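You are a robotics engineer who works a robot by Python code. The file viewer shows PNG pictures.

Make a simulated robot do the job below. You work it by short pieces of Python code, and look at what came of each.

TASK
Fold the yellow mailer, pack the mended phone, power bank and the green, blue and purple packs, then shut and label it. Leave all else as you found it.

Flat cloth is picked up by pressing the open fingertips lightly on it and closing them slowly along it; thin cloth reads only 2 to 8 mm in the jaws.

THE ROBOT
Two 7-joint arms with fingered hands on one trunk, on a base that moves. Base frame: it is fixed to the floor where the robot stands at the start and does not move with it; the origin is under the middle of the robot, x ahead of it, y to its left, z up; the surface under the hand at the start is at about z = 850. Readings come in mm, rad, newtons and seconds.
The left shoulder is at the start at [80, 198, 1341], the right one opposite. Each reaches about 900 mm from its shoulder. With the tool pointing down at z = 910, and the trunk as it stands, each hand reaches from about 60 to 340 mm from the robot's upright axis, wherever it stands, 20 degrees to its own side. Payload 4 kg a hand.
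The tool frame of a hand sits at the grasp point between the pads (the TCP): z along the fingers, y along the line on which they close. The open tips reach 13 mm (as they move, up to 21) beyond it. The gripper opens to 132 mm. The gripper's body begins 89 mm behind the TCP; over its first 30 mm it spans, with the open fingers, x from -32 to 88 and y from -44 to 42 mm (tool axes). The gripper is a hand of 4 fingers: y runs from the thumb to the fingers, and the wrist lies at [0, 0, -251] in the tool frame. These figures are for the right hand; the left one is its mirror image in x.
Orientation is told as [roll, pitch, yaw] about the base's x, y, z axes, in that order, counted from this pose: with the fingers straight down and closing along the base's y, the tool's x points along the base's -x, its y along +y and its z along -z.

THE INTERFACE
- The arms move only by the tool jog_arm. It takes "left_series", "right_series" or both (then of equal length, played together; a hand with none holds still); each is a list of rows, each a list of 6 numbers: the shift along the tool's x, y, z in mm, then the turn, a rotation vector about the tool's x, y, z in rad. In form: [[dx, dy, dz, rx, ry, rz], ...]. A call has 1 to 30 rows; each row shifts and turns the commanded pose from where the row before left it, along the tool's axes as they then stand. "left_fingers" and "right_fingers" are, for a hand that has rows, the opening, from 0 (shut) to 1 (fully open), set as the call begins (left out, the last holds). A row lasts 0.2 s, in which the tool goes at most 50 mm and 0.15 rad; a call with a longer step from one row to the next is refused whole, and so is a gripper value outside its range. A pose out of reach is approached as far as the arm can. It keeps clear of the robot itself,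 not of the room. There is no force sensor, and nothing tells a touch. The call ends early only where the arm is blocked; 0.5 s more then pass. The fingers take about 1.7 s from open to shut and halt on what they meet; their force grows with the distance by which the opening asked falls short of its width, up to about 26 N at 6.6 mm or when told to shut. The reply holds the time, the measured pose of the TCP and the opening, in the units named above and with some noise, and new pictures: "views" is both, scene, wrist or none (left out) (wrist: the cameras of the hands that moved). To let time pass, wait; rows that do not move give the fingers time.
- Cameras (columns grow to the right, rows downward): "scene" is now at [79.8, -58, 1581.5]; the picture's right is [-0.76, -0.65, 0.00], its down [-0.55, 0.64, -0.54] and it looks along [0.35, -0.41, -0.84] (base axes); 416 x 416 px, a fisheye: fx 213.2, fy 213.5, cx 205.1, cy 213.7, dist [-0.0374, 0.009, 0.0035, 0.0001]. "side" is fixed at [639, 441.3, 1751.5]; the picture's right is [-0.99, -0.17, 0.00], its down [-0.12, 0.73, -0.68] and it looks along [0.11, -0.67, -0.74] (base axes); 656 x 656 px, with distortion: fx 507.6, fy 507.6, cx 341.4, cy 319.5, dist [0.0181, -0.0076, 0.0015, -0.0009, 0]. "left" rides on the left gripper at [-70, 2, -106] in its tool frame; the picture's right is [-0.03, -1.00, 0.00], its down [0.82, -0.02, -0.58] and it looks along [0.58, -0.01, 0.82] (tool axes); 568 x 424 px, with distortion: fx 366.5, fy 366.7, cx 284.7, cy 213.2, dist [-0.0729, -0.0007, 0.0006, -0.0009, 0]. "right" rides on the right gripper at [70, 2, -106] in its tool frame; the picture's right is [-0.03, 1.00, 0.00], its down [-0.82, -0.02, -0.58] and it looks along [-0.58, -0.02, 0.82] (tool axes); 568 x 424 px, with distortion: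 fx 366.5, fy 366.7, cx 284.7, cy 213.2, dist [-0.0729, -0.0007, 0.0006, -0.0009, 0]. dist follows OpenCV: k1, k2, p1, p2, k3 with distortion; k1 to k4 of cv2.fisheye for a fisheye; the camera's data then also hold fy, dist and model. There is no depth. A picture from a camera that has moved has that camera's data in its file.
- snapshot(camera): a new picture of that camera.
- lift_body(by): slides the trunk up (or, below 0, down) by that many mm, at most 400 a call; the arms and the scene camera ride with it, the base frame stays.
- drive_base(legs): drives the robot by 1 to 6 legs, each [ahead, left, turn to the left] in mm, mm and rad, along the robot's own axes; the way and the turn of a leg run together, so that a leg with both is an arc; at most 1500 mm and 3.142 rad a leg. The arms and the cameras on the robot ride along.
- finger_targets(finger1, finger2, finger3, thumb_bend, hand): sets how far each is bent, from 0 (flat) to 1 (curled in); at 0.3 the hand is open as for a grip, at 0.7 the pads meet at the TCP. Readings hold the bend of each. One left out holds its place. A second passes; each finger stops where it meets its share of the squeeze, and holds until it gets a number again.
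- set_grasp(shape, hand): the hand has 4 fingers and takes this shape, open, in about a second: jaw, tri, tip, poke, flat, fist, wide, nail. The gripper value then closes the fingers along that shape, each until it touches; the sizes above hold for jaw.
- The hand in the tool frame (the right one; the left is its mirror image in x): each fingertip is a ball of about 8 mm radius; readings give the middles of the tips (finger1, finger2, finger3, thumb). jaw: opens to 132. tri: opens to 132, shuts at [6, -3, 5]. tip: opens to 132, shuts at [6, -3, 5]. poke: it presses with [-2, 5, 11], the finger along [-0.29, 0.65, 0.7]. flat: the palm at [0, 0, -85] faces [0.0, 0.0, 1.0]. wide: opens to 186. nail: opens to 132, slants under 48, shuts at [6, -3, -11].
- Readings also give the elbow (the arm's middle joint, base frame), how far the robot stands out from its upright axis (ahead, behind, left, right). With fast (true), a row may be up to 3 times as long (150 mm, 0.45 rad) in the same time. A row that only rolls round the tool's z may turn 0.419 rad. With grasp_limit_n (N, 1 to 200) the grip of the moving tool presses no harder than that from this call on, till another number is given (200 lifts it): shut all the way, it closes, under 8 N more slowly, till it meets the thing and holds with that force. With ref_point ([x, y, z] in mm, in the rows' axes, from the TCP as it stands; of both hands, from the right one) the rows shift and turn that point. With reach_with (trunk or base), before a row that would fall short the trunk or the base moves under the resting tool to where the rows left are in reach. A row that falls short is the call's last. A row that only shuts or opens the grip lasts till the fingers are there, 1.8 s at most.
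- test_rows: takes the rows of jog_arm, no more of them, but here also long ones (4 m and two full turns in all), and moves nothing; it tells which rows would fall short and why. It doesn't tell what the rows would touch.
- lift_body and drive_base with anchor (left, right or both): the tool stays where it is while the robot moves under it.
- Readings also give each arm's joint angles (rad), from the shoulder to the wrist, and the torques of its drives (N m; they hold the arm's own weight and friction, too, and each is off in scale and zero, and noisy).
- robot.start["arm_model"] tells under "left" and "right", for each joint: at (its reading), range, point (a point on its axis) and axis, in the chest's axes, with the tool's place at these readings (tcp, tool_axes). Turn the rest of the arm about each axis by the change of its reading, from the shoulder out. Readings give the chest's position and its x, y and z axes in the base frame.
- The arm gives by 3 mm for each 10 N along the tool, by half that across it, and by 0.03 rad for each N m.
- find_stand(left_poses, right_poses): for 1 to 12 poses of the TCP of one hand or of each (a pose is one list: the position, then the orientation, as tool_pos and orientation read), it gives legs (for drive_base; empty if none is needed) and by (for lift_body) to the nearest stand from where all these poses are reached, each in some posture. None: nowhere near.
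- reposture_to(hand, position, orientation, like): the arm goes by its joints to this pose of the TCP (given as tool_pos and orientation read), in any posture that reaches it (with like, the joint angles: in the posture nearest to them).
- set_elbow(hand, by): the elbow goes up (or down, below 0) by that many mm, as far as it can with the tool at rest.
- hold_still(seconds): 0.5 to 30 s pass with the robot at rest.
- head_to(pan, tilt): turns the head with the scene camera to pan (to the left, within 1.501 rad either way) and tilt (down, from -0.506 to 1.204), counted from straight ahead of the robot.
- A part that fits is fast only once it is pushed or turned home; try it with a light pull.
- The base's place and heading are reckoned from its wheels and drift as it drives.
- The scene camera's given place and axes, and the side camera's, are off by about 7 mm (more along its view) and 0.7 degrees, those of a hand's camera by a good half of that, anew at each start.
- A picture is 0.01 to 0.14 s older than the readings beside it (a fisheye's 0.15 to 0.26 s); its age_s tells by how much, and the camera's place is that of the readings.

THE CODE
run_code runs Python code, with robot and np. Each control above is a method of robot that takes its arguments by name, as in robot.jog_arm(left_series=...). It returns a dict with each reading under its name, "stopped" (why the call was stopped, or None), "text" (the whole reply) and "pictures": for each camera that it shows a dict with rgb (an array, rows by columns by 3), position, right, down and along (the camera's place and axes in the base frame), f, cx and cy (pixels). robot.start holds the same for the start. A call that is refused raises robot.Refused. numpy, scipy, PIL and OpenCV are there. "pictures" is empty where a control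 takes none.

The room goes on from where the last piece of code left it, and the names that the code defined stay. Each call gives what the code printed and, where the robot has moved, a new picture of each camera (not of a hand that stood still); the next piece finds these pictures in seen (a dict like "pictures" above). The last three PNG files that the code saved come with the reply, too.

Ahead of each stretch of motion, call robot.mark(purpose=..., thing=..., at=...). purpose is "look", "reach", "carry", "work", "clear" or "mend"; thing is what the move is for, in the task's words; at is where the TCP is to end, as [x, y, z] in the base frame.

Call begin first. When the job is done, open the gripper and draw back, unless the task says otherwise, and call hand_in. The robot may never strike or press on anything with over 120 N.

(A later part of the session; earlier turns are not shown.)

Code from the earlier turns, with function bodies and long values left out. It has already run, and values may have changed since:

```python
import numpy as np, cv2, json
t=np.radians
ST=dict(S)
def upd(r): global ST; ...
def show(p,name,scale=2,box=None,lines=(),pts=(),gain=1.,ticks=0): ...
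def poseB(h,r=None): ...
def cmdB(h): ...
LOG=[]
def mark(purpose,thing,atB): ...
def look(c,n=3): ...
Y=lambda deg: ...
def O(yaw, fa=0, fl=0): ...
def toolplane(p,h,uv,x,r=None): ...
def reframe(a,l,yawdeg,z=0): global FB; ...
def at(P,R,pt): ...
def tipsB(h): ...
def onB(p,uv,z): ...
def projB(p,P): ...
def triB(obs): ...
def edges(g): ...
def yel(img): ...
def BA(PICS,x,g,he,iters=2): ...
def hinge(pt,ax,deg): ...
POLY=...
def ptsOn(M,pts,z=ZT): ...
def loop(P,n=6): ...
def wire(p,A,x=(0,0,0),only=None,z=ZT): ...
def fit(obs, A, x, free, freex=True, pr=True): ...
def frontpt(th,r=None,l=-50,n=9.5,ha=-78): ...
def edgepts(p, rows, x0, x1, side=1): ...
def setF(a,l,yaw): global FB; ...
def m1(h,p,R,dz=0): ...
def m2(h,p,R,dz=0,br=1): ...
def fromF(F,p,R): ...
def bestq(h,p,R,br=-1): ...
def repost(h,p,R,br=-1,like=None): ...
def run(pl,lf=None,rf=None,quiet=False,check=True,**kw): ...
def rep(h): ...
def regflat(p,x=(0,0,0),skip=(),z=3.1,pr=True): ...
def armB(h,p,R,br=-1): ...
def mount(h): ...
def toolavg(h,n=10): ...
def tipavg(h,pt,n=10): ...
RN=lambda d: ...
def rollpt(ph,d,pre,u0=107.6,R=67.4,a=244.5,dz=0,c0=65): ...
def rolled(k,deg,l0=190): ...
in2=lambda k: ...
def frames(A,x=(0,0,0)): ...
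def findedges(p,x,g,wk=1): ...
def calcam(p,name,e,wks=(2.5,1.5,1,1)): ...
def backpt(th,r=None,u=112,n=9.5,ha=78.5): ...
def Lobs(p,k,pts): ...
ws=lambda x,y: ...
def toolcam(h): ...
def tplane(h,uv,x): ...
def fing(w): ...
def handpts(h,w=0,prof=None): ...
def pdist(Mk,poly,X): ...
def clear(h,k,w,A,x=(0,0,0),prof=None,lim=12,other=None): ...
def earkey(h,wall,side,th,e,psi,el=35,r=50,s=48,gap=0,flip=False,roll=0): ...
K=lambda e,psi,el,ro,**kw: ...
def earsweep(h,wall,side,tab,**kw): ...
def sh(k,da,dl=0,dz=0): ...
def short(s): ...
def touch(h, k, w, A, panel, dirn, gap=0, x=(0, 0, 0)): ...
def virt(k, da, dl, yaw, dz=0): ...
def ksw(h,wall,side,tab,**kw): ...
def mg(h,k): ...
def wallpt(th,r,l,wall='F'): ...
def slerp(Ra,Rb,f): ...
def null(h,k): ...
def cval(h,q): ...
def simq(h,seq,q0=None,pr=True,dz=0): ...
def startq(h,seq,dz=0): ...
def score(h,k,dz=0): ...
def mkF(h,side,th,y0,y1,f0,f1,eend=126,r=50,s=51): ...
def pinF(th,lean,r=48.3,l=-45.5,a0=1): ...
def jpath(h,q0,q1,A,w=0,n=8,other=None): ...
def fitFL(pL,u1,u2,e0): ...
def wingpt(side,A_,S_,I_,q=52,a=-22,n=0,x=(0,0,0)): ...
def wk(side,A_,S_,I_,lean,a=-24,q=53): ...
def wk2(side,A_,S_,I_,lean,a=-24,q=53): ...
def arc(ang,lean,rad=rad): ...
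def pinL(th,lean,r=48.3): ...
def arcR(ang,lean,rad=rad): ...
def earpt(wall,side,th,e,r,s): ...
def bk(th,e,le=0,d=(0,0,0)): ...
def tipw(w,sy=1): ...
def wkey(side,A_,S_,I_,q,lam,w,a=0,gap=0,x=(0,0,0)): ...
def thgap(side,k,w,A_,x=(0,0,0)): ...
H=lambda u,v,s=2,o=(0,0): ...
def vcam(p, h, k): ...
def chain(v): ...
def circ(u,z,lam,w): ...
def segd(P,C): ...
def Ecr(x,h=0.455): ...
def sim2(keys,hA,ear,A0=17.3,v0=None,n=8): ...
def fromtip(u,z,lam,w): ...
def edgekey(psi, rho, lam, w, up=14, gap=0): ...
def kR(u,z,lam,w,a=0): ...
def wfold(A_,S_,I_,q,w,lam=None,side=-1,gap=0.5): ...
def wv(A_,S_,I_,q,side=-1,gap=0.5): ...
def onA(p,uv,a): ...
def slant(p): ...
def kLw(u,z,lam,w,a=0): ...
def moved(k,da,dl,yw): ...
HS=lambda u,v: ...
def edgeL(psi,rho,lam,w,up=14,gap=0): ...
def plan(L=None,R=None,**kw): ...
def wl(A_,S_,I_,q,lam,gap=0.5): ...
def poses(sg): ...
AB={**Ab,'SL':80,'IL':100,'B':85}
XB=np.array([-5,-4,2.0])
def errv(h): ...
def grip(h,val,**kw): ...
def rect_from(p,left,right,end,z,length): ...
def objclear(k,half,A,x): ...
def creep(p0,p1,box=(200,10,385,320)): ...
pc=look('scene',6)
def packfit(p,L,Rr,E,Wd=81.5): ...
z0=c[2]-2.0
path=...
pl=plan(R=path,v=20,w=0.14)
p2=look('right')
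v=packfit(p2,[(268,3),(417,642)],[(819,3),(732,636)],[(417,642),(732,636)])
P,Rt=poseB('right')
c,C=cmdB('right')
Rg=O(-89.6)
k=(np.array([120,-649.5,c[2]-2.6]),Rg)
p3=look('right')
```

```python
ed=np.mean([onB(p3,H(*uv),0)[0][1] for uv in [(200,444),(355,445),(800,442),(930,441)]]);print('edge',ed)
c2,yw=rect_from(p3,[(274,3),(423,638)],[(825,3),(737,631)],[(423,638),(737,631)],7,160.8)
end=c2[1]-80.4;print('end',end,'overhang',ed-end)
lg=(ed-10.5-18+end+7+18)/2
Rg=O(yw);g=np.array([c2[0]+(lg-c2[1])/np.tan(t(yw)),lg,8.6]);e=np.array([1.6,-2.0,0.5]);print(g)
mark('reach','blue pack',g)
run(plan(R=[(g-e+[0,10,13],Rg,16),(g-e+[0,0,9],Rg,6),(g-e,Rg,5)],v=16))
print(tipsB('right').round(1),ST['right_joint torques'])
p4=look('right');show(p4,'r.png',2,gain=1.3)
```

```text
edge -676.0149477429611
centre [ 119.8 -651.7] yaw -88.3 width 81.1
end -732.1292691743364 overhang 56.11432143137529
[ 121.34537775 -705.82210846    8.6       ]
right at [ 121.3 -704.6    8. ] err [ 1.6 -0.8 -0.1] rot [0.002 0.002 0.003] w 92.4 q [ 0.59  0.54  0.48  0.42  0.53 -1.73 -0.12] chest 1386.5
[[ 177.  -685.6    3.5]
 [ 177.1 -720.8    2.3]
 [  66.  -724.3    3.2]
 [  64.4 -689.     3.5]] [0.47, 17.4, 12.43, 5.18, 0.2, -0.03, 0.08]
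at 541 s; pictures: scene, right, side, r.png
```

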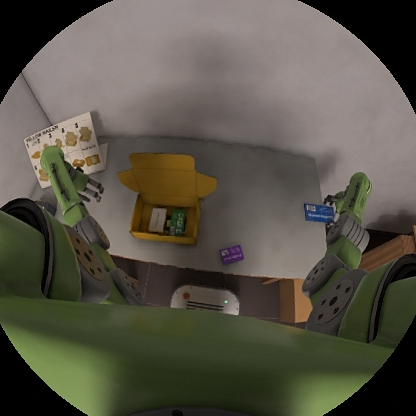

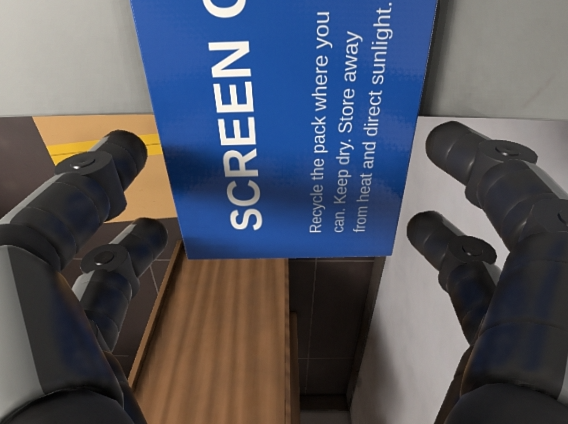

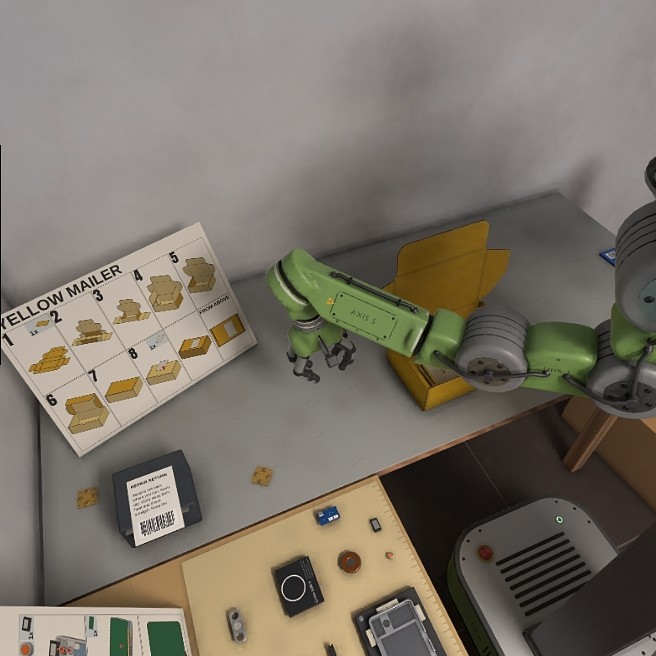

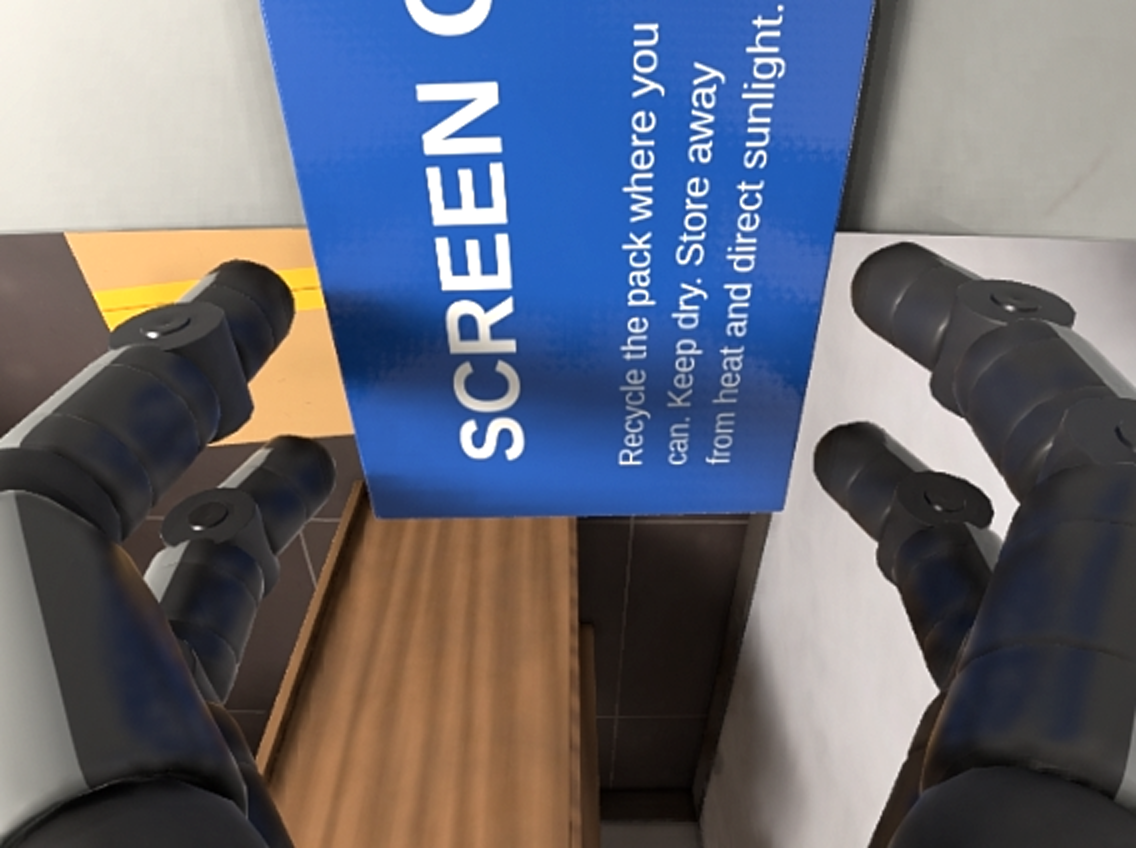

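```python
grip('right',0,grasp_limit_n=8)
r=upd(robot.hold_still(seconds=0.6));print(ST['right_gripper_width'],ST['right_fingertips']);rep('right')
pr0=look('right');show(pr0,'r0.png',1.5,gain=1.3)
assert 74<ST['right_gripper_width']<82
c,C=cmdB('right')
mark('carry','blue pack',[-8,-58,36])
run(plan(R=[(c+[0,1,12],C,6),(c+[-5,40,24],C,14)],v=14))
p1=look('right');creep(pr0,p1,(200,10,390,240));print(ST['right_gripper_width'],ST['right_fingertips'])
show(p1,'r.png',1.5,gain=1.3)
```

```text
right w 79.9 [[18.4, 48.2, 4.9], [-17.5, 46.4, 5.6], [-18.5, -48.7, 4.6], [17.4, -48.0, 4.9]] t 542.3
75.7 [[17.6, 45.5, 4.5], [-17.9, 44.2, 4.6], [-18.7, -46.2, 4.5], [18.2, -46.8, 5.2]]
right at [ 121.6 -704.7    8.3] err [ 1.9 -0.9  0.2] rot [0.002 0.    0.003] w 75.7 q [ 0.59  0.54  0.48  0.42  0.53 -1.73 -0.12] chest 1386.5
right at [ 116.3 -664.4   31.2] err [ 1.6 -0.6 -0.9] rot [0.    0.    0.003] w 75.8 q [ 0.54  0.3   0.74  0.51  0.61 -1.89  0.01] chest 1386.5
cc 0.998 shift [-0.06 -0.37] scale 0.9974 1.0016
75.8 [[17.6, 45.5, 4.5], [-17.9, 44.2, 4.6], [-18.7, -46.2, 4.5], [18.2, -46.8, 5.2]]
at 545 s; pictures: scene, right, side, r0.png, r.png
```

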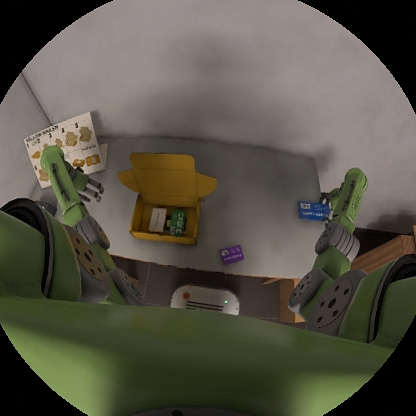

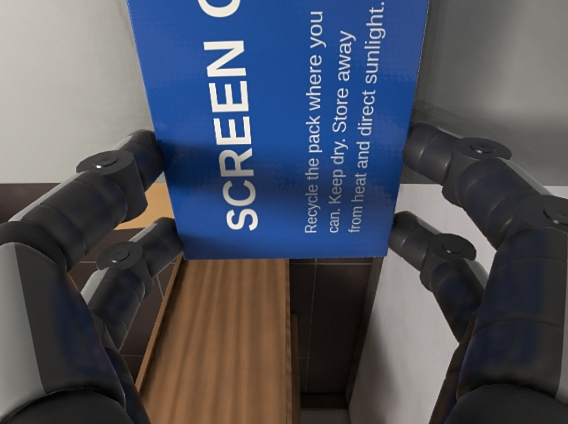

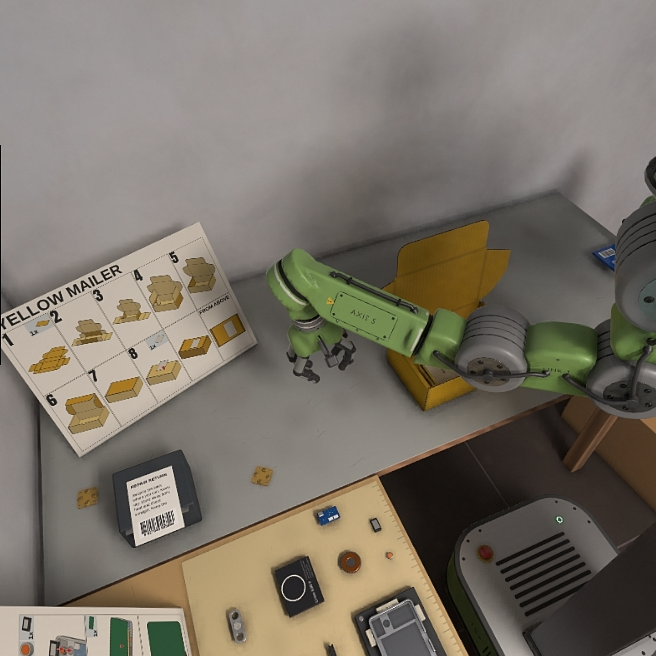

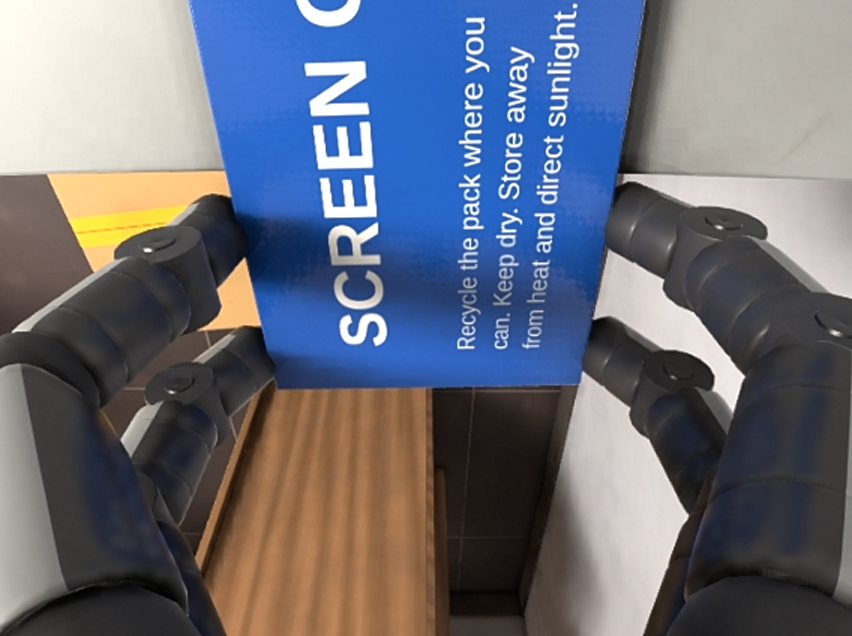

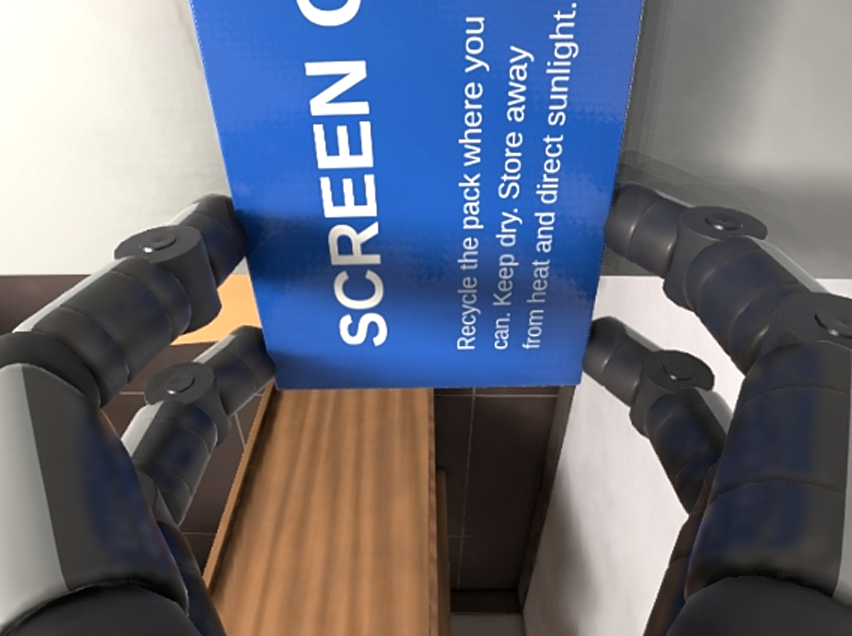

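```python
Rb=O(-88)
path=[(np.array([65,-510,72.]),Rb),(np.array([3,-345,108.]),Rb),(np.array([-8,-240,114.]),Rb),(np.array([-7,-95,113.]),Rb),(np.array([-6.5,-56,102.]),Rb)]
pl=plan(R=path,v=38);print(len(pl['right']))
def objclear2(k,x0,x1,hy,zb,A,x):
    P=np.array([[xx,sy*hy,zb] for xx in np.linspace(x0,x1,9) for sy in (-1,0,1)]);X=k[0]+P@k[1].T;M=frames(A,x)
    return min((pdist(M[n],POLY[n],X).min(),n) for n in POLY)
for k in pl['right']:
    s=clear('right',k,78,AB,XB,lim=14);d=objclear2(k,-28,134,41,8,AB,XB)
    if s or d[0]<20: print(k[0].round(0),s,'obj %.0f %s'%d)
o=simq('right',pl['right'])
assert min(x[1] for x in o)>125
mark('carry','blue pack',[-6,-57,36])
run(pl)
p1=look('right');creep(pr0,p1,(200,10,390,240));print(ST['right_gripper_width'],ST['right_fingertips'])
show(p1,'r.png',2,gain=1.3,lines=wire(p1,AB,XB,only=['base','SR','F','B'],z=3))
pc=look('scene');show(pc,'c.png',7,box=(115,150,235,255),gain=1.3)
```

```text
19
right margin 0.50 0.57 0.60 0.49 0.40 0.31 0.24 0.16 0.11 0.06 0.04 0.03 0.03 0.04 0.06 0.11 0.19 0.27 0.32 
   body 236 214 191 170 154 140 129 123 122 127 138 151 164 176 187 194 198 199 199 
   end [-0.83 -0.11  1.34  0.48  0.72 -2.11  1.5 ]
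Traceback (most recent call last):
  File "code325", line 12, in <module>
    assert min(x[1] for x in o)>125
           ^^^^^^^^^^^^^^^^^^^^^^^^
AssertionError
at 545 s; pictures: none, as the robot has not moved
```

```python
path=[(np.array([90,-520,66.]),Rb),(np.array([42,-380,100.]),Rb),(np.array([12,-270,108.]),Rb),(np.array([-5,-120,109.]),Rb),(np.array([-6.5,-56,101.]),Rb)]
pl=plan(R=path,v=38);print(len(pl['right']))
for k in pl['right']:
    s=clear('right',k,78,AB,XB,lim=14);d=objclear2(k,-28,134,41,8,AB,XB)
    if s or d[0]<22: print(k[0].round(0),s,'obj %.0f %s'%d)
o=simq('right',pl['right'])
assert min(x[1] for x in o)>130
mark('carry','blue pack',[-6,-57,36])
run(pl)
p1=look('right');creep(pr0,p1,(200,10,390,240));print(ST['right_gripper_width'],ST['right_fingertips'])
show(p1,'r.png',2,gain=1.3,lines=wire(p1,AB,XB,only=['base','SR','F','B'],z=3))
pc=look('scene');show(pc,'c.png',7,box=(115,150,235,255),gain=1.3)
```

```text
19
[   8. -244.  108.]  obj 19 SR
[   3. -208.  109.]  obj 19 SR
[  -1. -172.  109.]  obj 20 SR
[  -4. -136.  109.]  obj 20 SR
[  -6. -100.  108.] SR:f2.0 13.5 obj 20 SR
right margin 0.51 0.55 0.61 0.55 0.47 0.38 0.29 0.23 0.17 0.13 0.10 0.09 0.08 0.07 0.09 0.13 0.20 0.29 0.33 
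   body 238 219 200 182 168 156 145 139 137 139 146 155 166 177 186 194 198 199 199 
   end [-0.83 -0.11  1.33  0.49  0.72 -2.11  1.5 ]
right at [ -5.8 -56.6 100.9] err [ 0.7 -0.6 -0.1] rot [-0.002  0.001  0.004] w 75.7 q [-0.83 -0.11  1.29  0.56  0.76 -2.17  1.52] chest 1383.9
cc 0.944 shift [ 0.56 -0.89] scale 0.9965 1.0015
75.7 [[17.6, 45.5, 4.5], [-17.9, 44.2, 4.6], [-18.7, -46.2, 4.5], [18.2, -46.8, 5.2]]
at 549 s; pictures: scene, right, side, r.png, c.png
```

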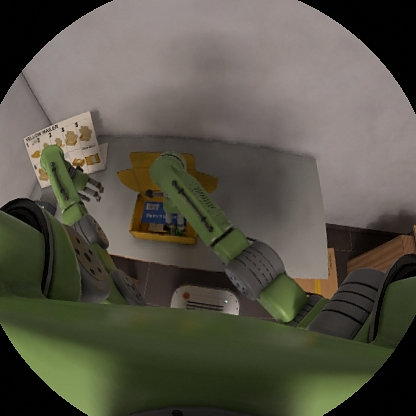

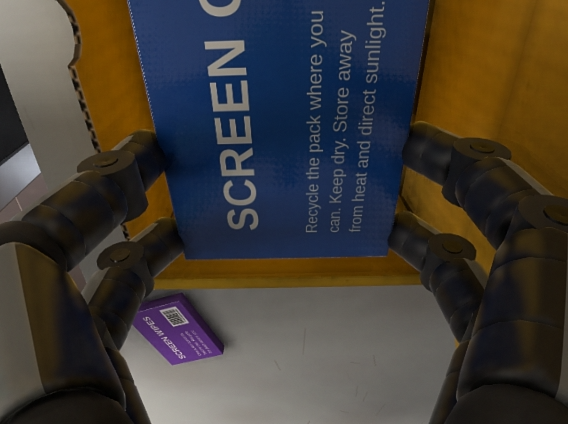

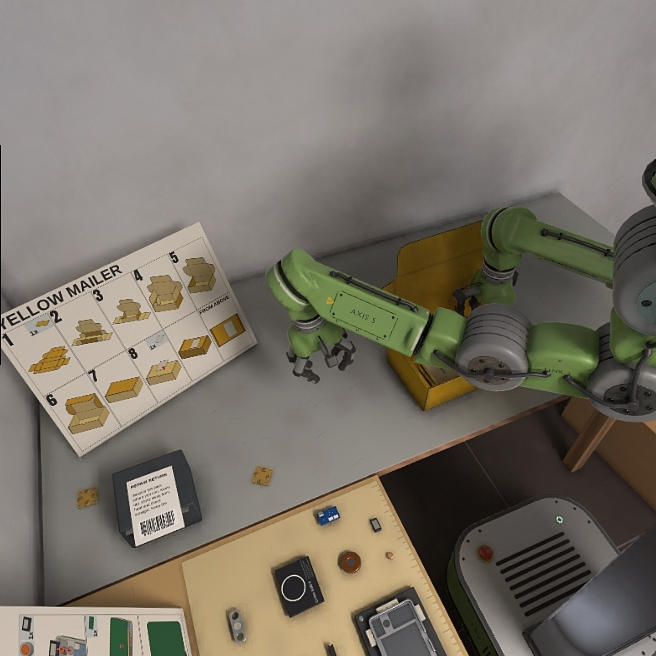

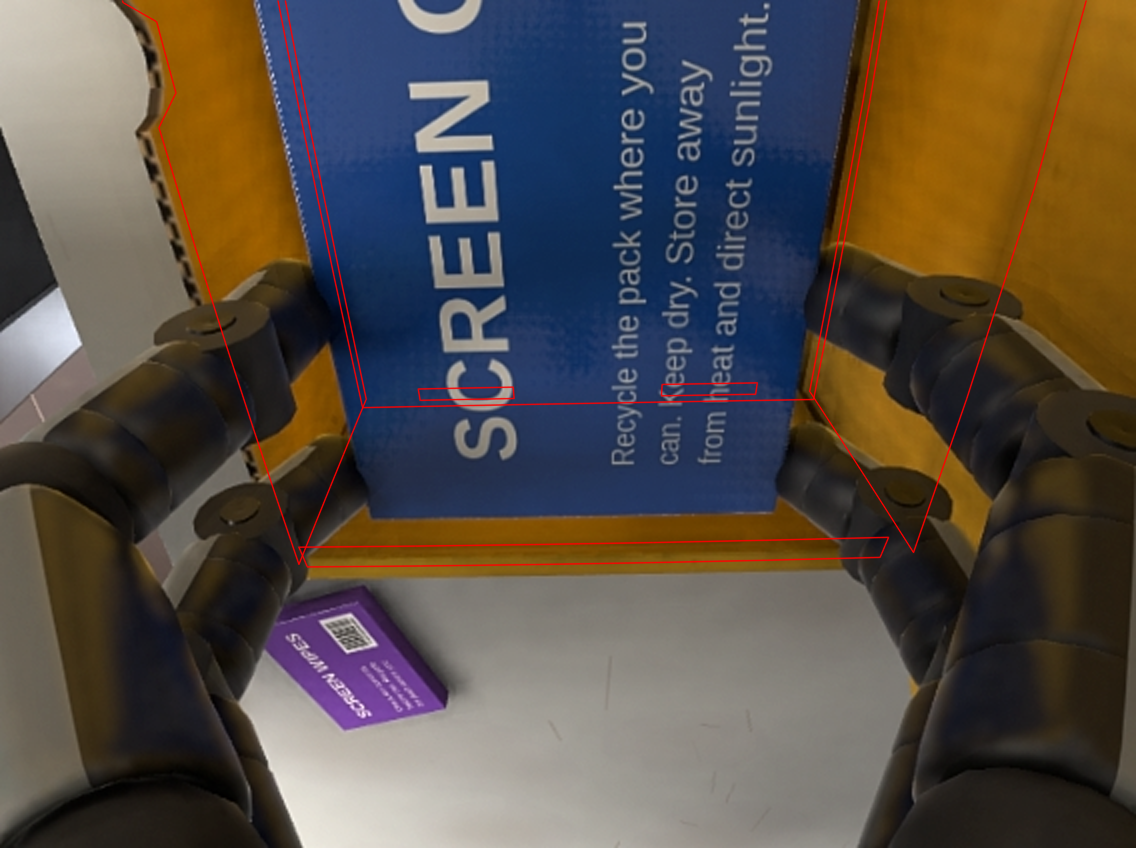

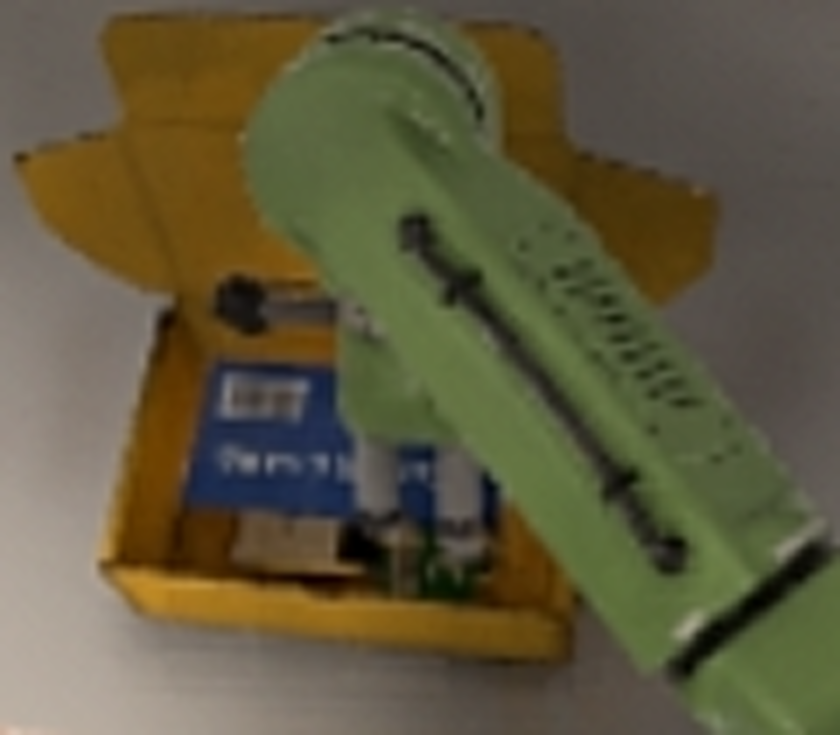

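```python
for z in (10,12,14): print(z,[onB(p1,H(*u),z)[0][:2].round(1).tolist() for u in [(357,598),(445,708),(345,730)]])
print('foot',[onB(p1,H(*u),0)[0][:2].round(1).tolist() for u in [(362,586),(449,692)]])
g=np.array([-7.0,-56.5,36.0])
mark('carry','blue pack',g)
run(plan(R=[(g+[0,0,10],Rb,20),(g,Rb,5)],v=20))
print(ST['right_joint torques'],ST['right_gripper_width'])
p2=look('right');show(p2,'r0.png',1.5,gain=1.6)
for y in (21.8,-68.2):
    print(y);simq('right',[(np.array([-10,-70,108.]),O(-85)),(np.array([-30,-170,108.]),O((-85+y)/2)),(np.array([-90,-262,60.]),O(y)),(np.array([-99,-265,13.]),O(y))])
```

```text
10 [[-91.4, -214.3], [-62.6, -289.7], [-113.2, -310.0]]
12 [[-90.6, -212.0], [-62.1, -286.7], [-112.1, -306.7]]
14 [[-89.8, -209.7], [-61.5, -283.6], [-111.1, -303.5]]
foot [[-92.3, -218.2], [-62.2, -291.6]]
right at [ -6.6 -56.2  39.1] err [0.4 0.3 3.1] rot [ 0.002 -0.005  0.005] w 75.6 q [-0.83 -0.08  1.13  0.55  0.63 -1.95  1.4 ] chest 1385.8
[0.31, 10.97, 9.96, 3.77, 0.23, 0.08, 0.03] 75.6
21.8
right margin 0.31 0.31 0.37 0.40 
   body 199 190 170 171 
   end [-0.52 -0.75  0.93  1.54  0.73 -2.13 -0.73]
-68.2
right margin 0.31 0.16 0.19 0.23 
   body 199 189 165 167 
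   end [-0.52 -0.92  1.23  1.31  0.65 -1.98  0.76]
at 551 s; pictures: scene, right, side, r0.png
```

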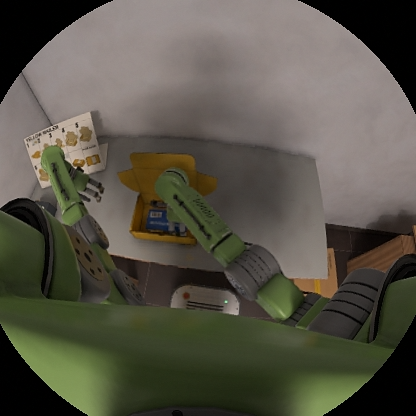

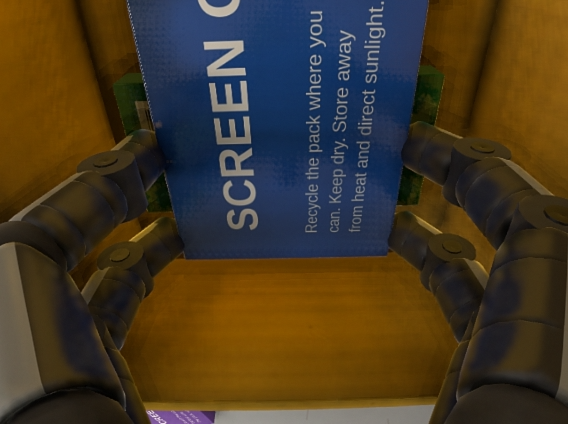

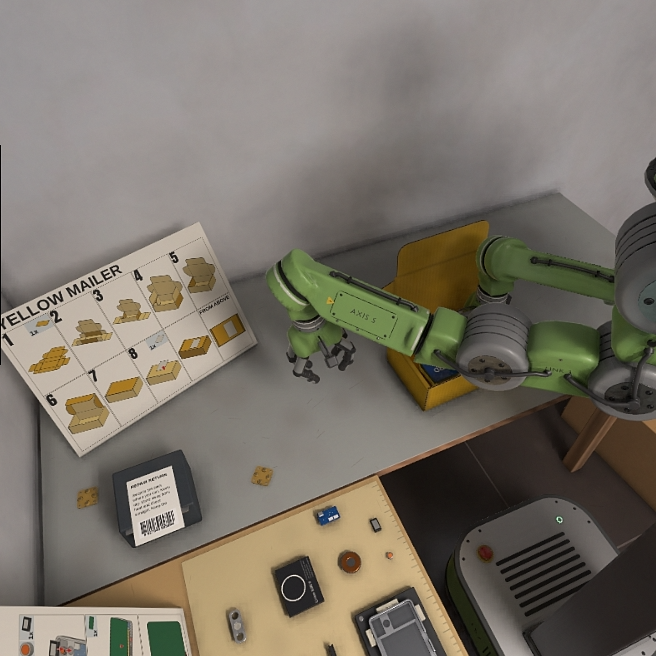

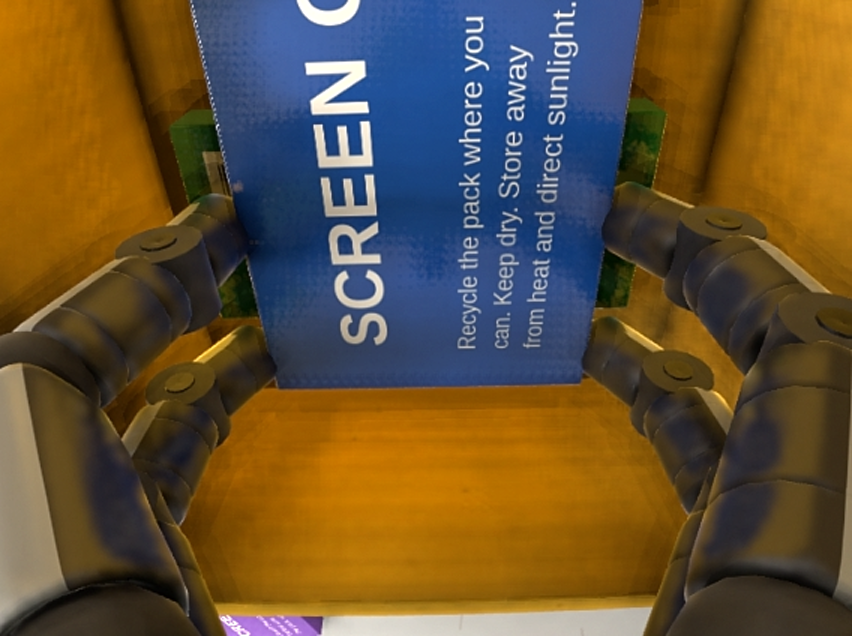

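```python
c,C=cmdB('right')
mark('clear','blue pack',[-8,-58,110])
run({'right':[(c+[0,0,2.2],C)]*3},rf=90/132,grasp_limit_n=200)
run(plan(R=[(c+[0,0,26],C,14),(c+[-1,-1,64],C)],v=28),quiet=True)
pr0=look('right');show(pr0,'r0.png',1.5,gain=1.6)
path=[(np.array([-10,-75,110.]),O(-80)),(np.array([-28,-170,108.]),O(-35)),(np.array([-75,-250,80.]),O(5)),(np.array([-100,-264,48.]),O(21.8))]
pl=plan(R=path,v=36,w=0.14);print(len(pl['right']))
for k in pl['right']:
    s=clear('right',k,90,AB,XB,lim=14)
    if s: print(k[0].round(0),s)
o=simq('right',pl['right'])
assert min(x[1] for x in o)>130
mark('reach','purple pack',[-100,-264,13])
run(pl)
pr_=look('right');show(pr_,'r.png',2,gain=1.2,ticks=50)
```

```text
right at [ -6.5 -57.9  36.8] err [ 0.5 -1.4 -1.4] rot [0.002 0.    0.005] w 90.8 q [-0.83 -0.08  1.13  0.55  0.64 -1.95  1.4 ] chest 1387.2
16
[ -29. -174.  108.] SR:f1.0 13.6
right margin 0.32 0.29 0.27 0.27 0.25 0.24 0.23 0.23 0.25 0.26 0.30 0.33 0.32 0.30 0.29 0.29 
   body 199 199 199 198 196 194 191 188 185 181 177 173 170 169 169 169 
   end [-0.53 -0.86  1.11  1.52  0.78 -2.21 -0.67]
right at [-100.3 -264.9   49.5] err [-0.3 -0.9  1.5] rot [-0.001  0.001  0.002] w 89.2 q [-0.52 -0.89  1.16  1.49  0.77 -2.19 -0.68] chest 1387.6
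at 558 s; pictures: scene, right, side, r0.png, r.png
```

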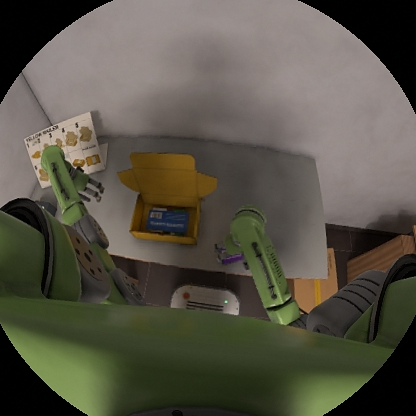

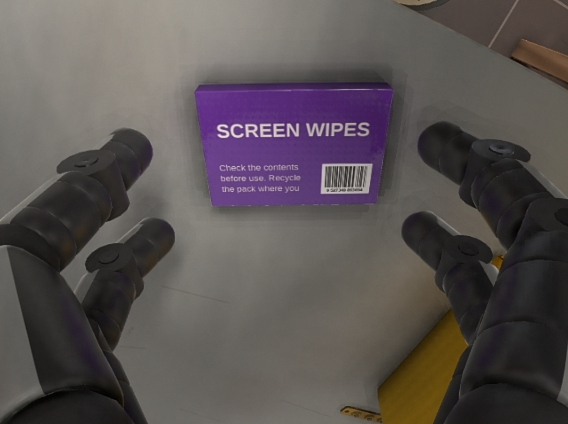

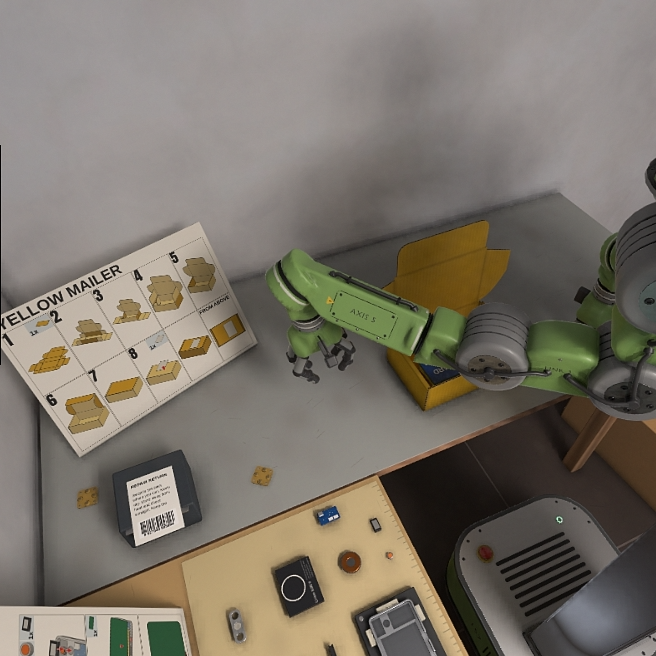

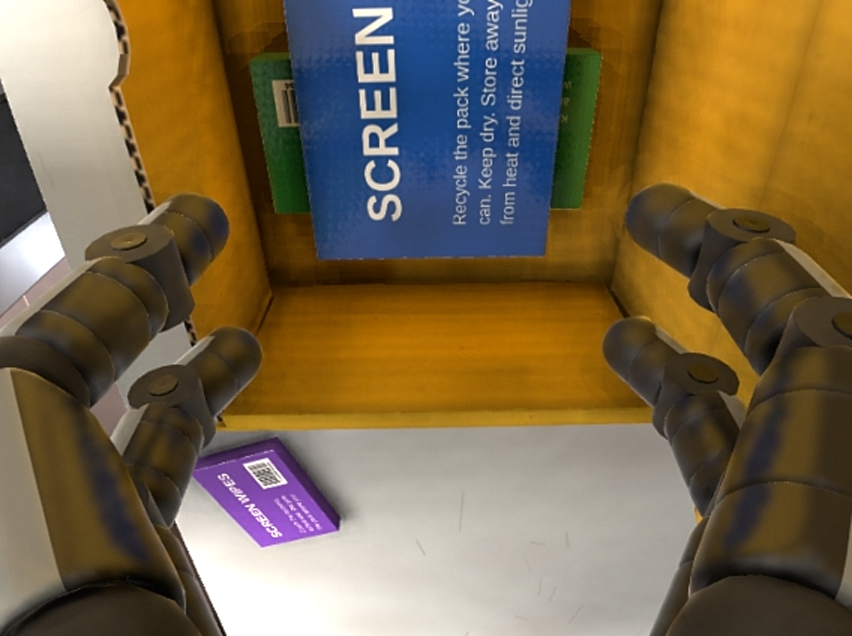

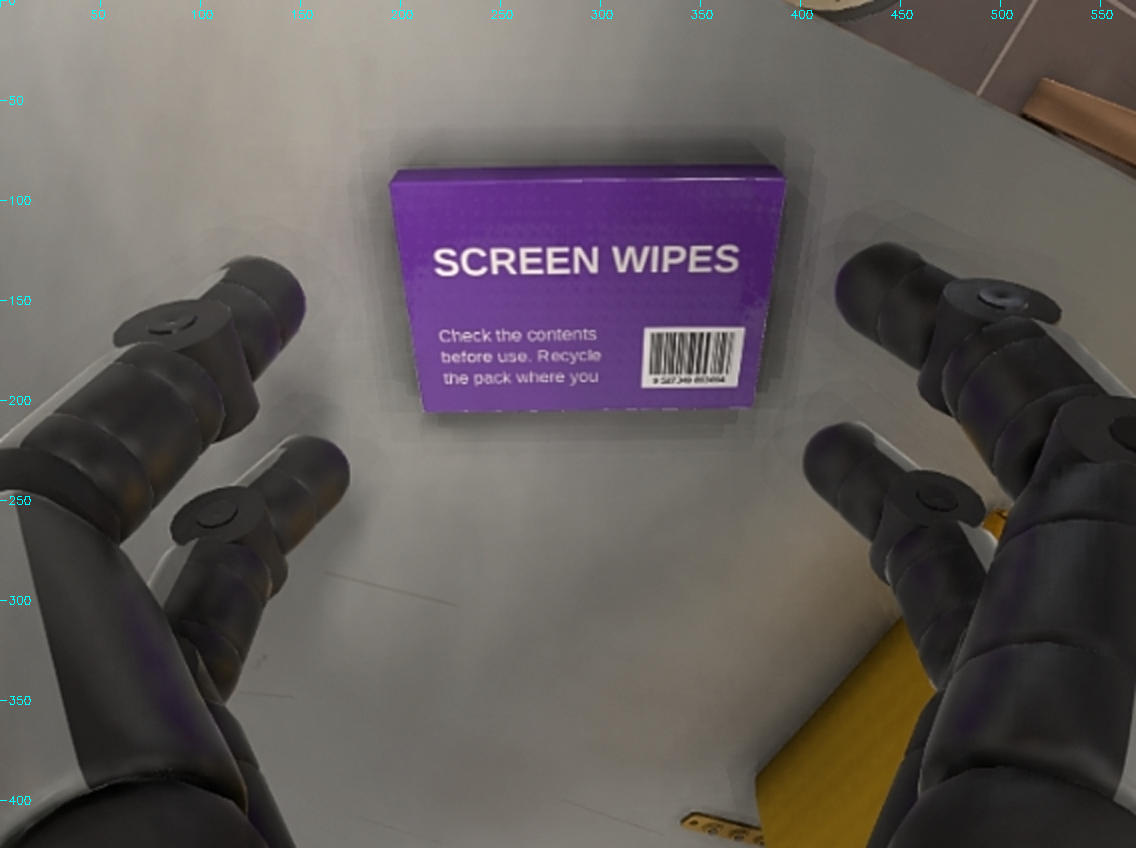

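```python
show(pr_,'r.png',10,box=(185,72,235,112),gain=1.8,ticks=10);show(pr_,'r2.png',10,box=(360,72,410,112),gain=1.8,ticks=10)
for z in (8,10,12): print(z,[onB(pr_,H(*u),z)[0][:2].round(1).tolist() for u in [(390,184),(786,178),(752,407),(424,411)]])
print('foot',[onB(pr_,H(*u),0)[0][:2].round(1).tolist() for u in [(399,170),(778,165)]])
print([triB([(pr_,H(*a_)),(p1,H(*b_))])[0].round(1) for a_,b_ in [((752,407),(357,598)),((424,411),(445,708)),((390,184),(345,730))]])
print('table edge',[onB(pr_,H(*u),0)[0][:2].round(1).tolist() for u in [(800,10),(1130,178)]])
```

```text
8 [[-113.4, -309.2], [-142.6, -234.3], [-90.5, -214.2], [-61.5, -289.1]]
10 [[-114.1, -308.9], [-142.9, -235.1], [-91.5, -215.2], [-62.9, -289.1]]
12 [[-114.8, -308.7], [-143.2, -235.9], [-92.5, -216.3], [-64.4, -289.1]]
foot [[-114.0, -309.0], [-143.0, -234.3]]
[array([ -91.5, -214.9,    9.5]), array([ -62.7, -289.2,   10.1]), array([-113.5, -309.2,   10. ])]
table edge [[-170.9, -244.6], [-170.6, -158.9]]
at 558 s; pictures: r.png, r2.png
```

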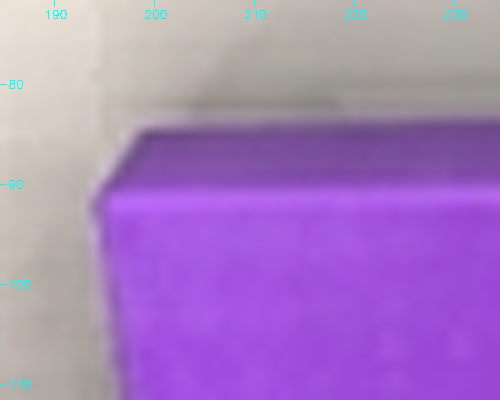

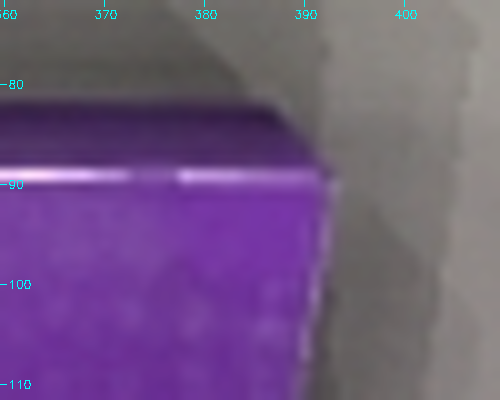

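```python
Rg=O(21.2);g=np.array([-102.9,-262.1,12.0]);e=np.array([0.0,-0.9,0.6])
mark('reach','purple pack',g)
run(plan(R=[(g-e+[0,0,14],Rg,14),(g-e,Rg,5)],v=14),rf=88/132)
print(tipsB('right').round(1),ST['right_joint torques'],LOG[-2]['right_joint torques'])
grip('right',0,grasp_limit_n=6)
r=upd(robot.hold_still(seconds=0.9));print(ST['right_gripper_width'],ST['right_fingertips']);rep('right')
pr0=look('right');show(pr0,'r0.png',2,gain=1.3)
```

```text
right at [-103.1 -262.7   13.3] err [-0.2 -1.5  1.9] rot [0.001 0.004 0.003] w 87.8 q [-0.54 -0.84  1.06  1.45  0.7  -2.06 -0.74] chest 1387.7
[[-138.6 -220.8    8.6]
 [-105.7 -207.8    8.9]
 [ -67.8 -304.8    7.8]
 [-102.  -318.7    7.7]] [0.93, 2.2, 6.63, 4.03, -0.05, -0.12, 0.08] [0.06, 4.08, 8.95, 4.81, 0.13, -0.14, 0.15]
right w 77.8 [[17.9, 46.2, 5.1], [-18.0, 46.0, 5.3], [-18.0, -47.4, 4.9], [19.0, -47.2, 5.1]] t 560.0
75.3 [[18.3, 44.8, 5.2], [-17.9, 45.2, 5.1], [-18.3, -45.6, 4.6], [19.1, -46.4, 5.3]]
right at [-102.5 -261.9   14.4] err [ 0.4 -0.7  3. ] rot [ 0.004 -0.004  0.004] w 75.3 q [-0.54 -0.84  1.06  1.46  0.7  -2.06 -0.74] chest 1387.1
at 561 s; pictures: scene, right, side, r0.png
```

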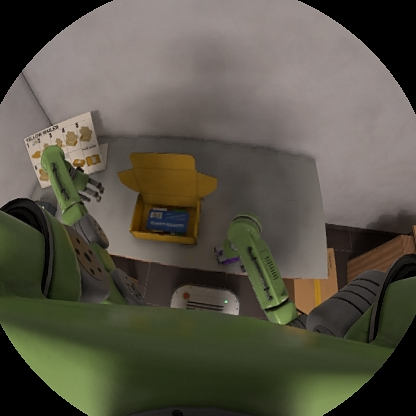

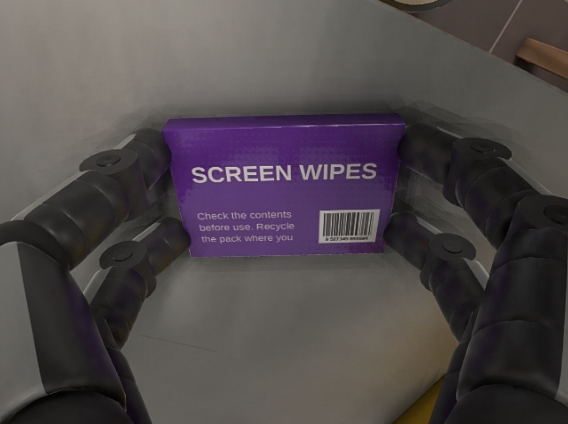

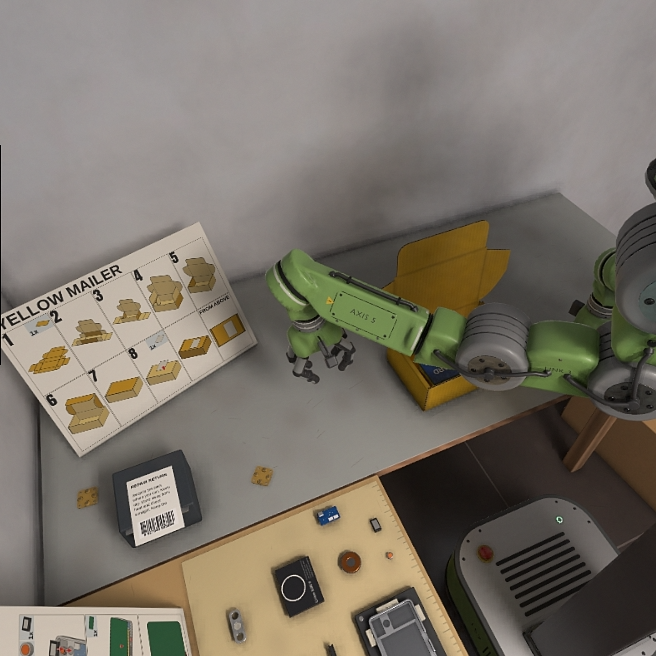

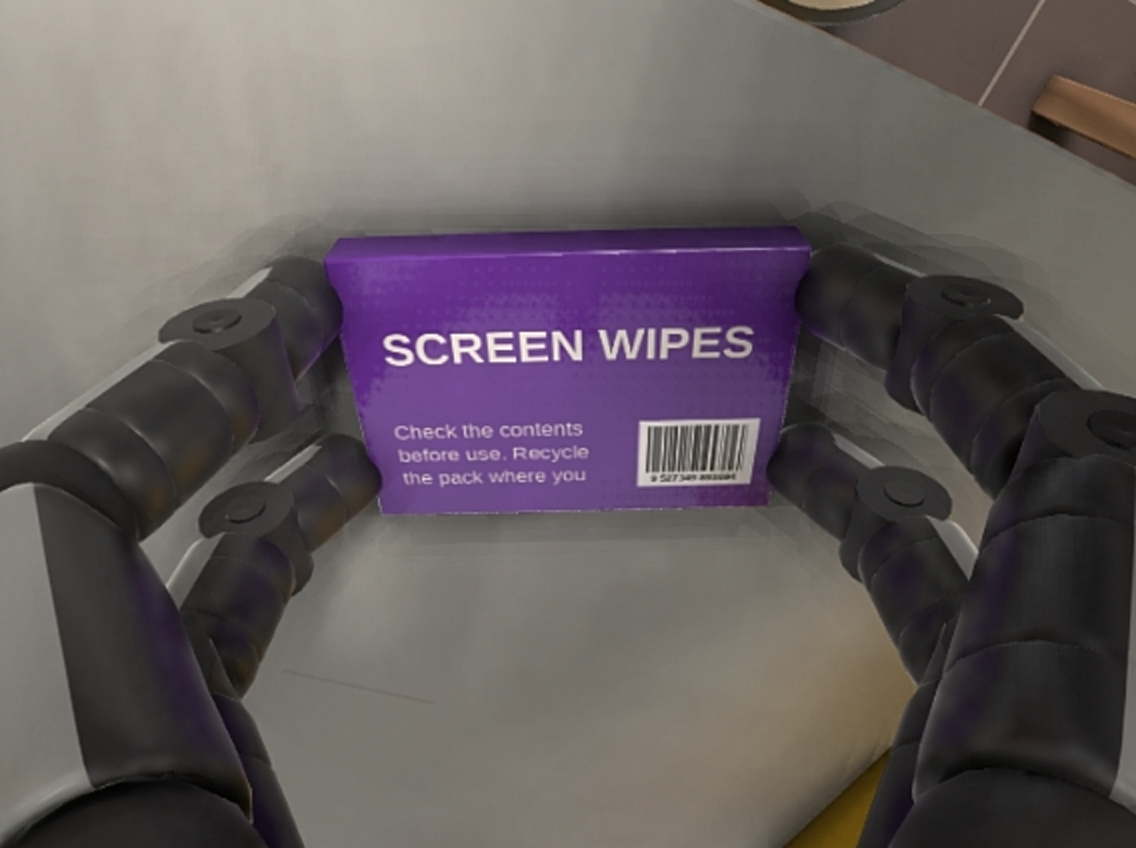

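```python
c,C=cmdB('right')
mark('carry','purple pack',[-7,-4,46])
run(plan(R=[(c+[2,1,12],C,5),(c+[25,8,17],O(17),7)],v=7))
p1=look('right');creep(pr0,p1,(190,135,385,250));print(ST['right_gripper_width'],ST['right_fingertips'])
show(p1,'r.png',1.5,gain=1.3)
```

```text
right at [ -78.6 -256.    27.5] err [-0.7 -2.8 -0.9] rot [-0.004 -0.003  0.004] w 75.3 q [-0.52 -0.78  1.12  1.38  0.73 -2.12 -0.65] chest 1387.1
cc 0.983 shift [-0.55 -0.27] scale 0.9982 0.9978
75.3 [[18.3, 44.8, 5.2], [-17.9, 45.2, 5.1], [-18.3, -45.6, 4.6], [19.1, -46.4, 5.3]]
at 563 s; pictures: scene, right, side, r.png
```

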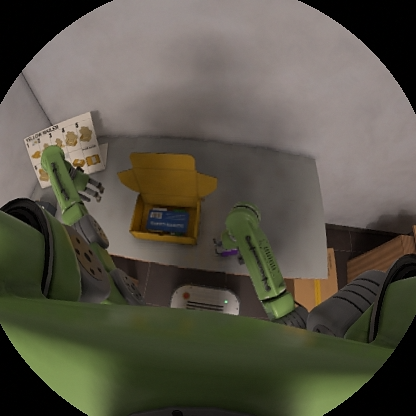

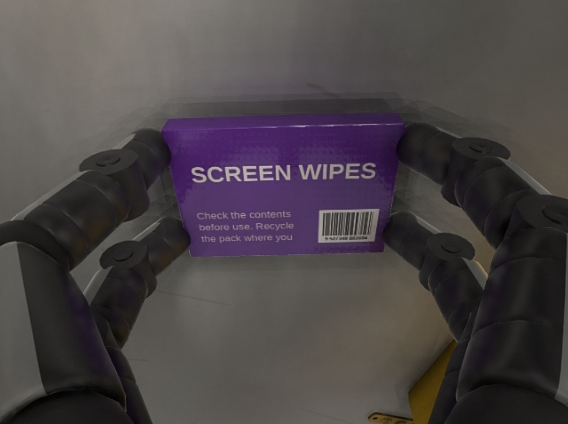

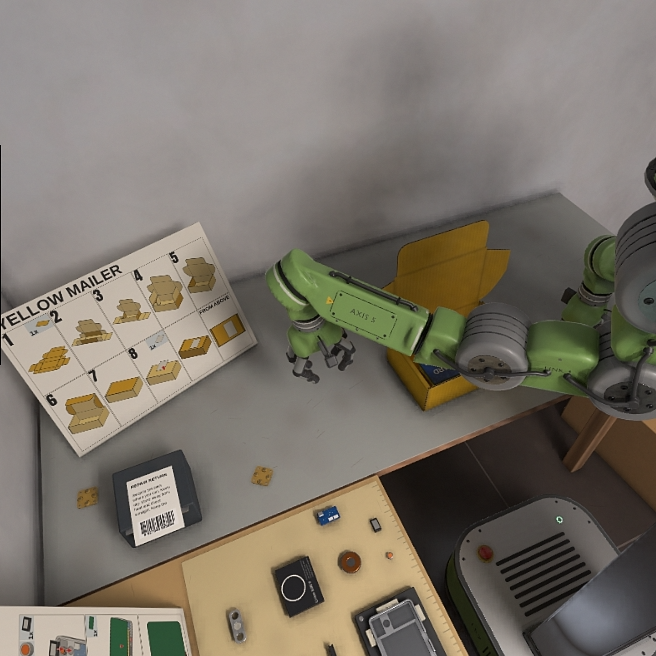

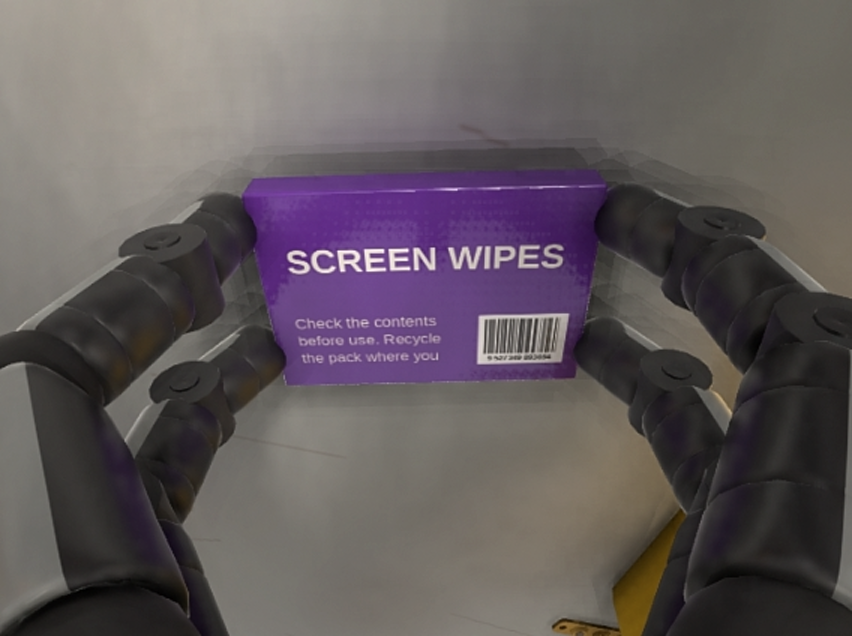

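```python
Rb=O(2)
path=[(np.array([-55,-236,78.]),O(15)),(np.array([-32,-195,108.]),O(12)),(np.array([-12,-105,110.]),O(6)),(np.array([-8,-22,106.]),Rb),(np.array([-8,-4,84.]),Rb,22),(np.array([-8,-4,55.]),Rb,16),(np.array([-8,-4,45.3]),Rb,6)]
pl=plan(R=path,v=32);print(len(pl['right']))
for k in pl['right']:
    s=clear('right',k,76,AB,XB,lim=14);d=objclear2(k,-28,28,40,14,AB,XB)
    if s or d[0]<14: print(k[0].round(0),s,'obj %.0f %s'%d)
o=simq('right',pl['right'])
assert min(x[1] for x in o)>130
mark('carry','purple pack',[-8,-4,46])
run(pl)
print(ST['right_gripper_width'],ST['right_fingertips'],ST['right_joint torques'])
p1=look('right');show(p1,'r.png',1.5,gain=1.5)
```

```text
16
right margin 0.38 0.39 0.33 0.27 0.27 0.30 0.35 0.39 0.48 0.54 0.55 0.54 0.53 0.54 0.54 0.54 
   body 171 172 175 180 187 192 196 199 198 197 195 194 193 193 193 193 
   end [-0.91  0.17  0.88  0.58  0.65 -1.98 -0.08]
right at [-7.8 -5.4 47.1] err [ 0.2 -1.4  1.8] rot [ 0.002 -0.006  0.006] w 75.3 q [-0.91  0.14  0.91  0.59  0.66 -2.   -0.07] chest 1384.6
75.3 [[18.3, 44.8, 5.2], [-17.9, 45.2, 5.1], [-18.3, -45.6, 4.6], [19.1, -46.4, 5.3]] [0.45, 12.34, 9.85, 3.57, 0.16, -0.12, 0.04]
at 566 s; pictures: scene, right, side, r.png
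```

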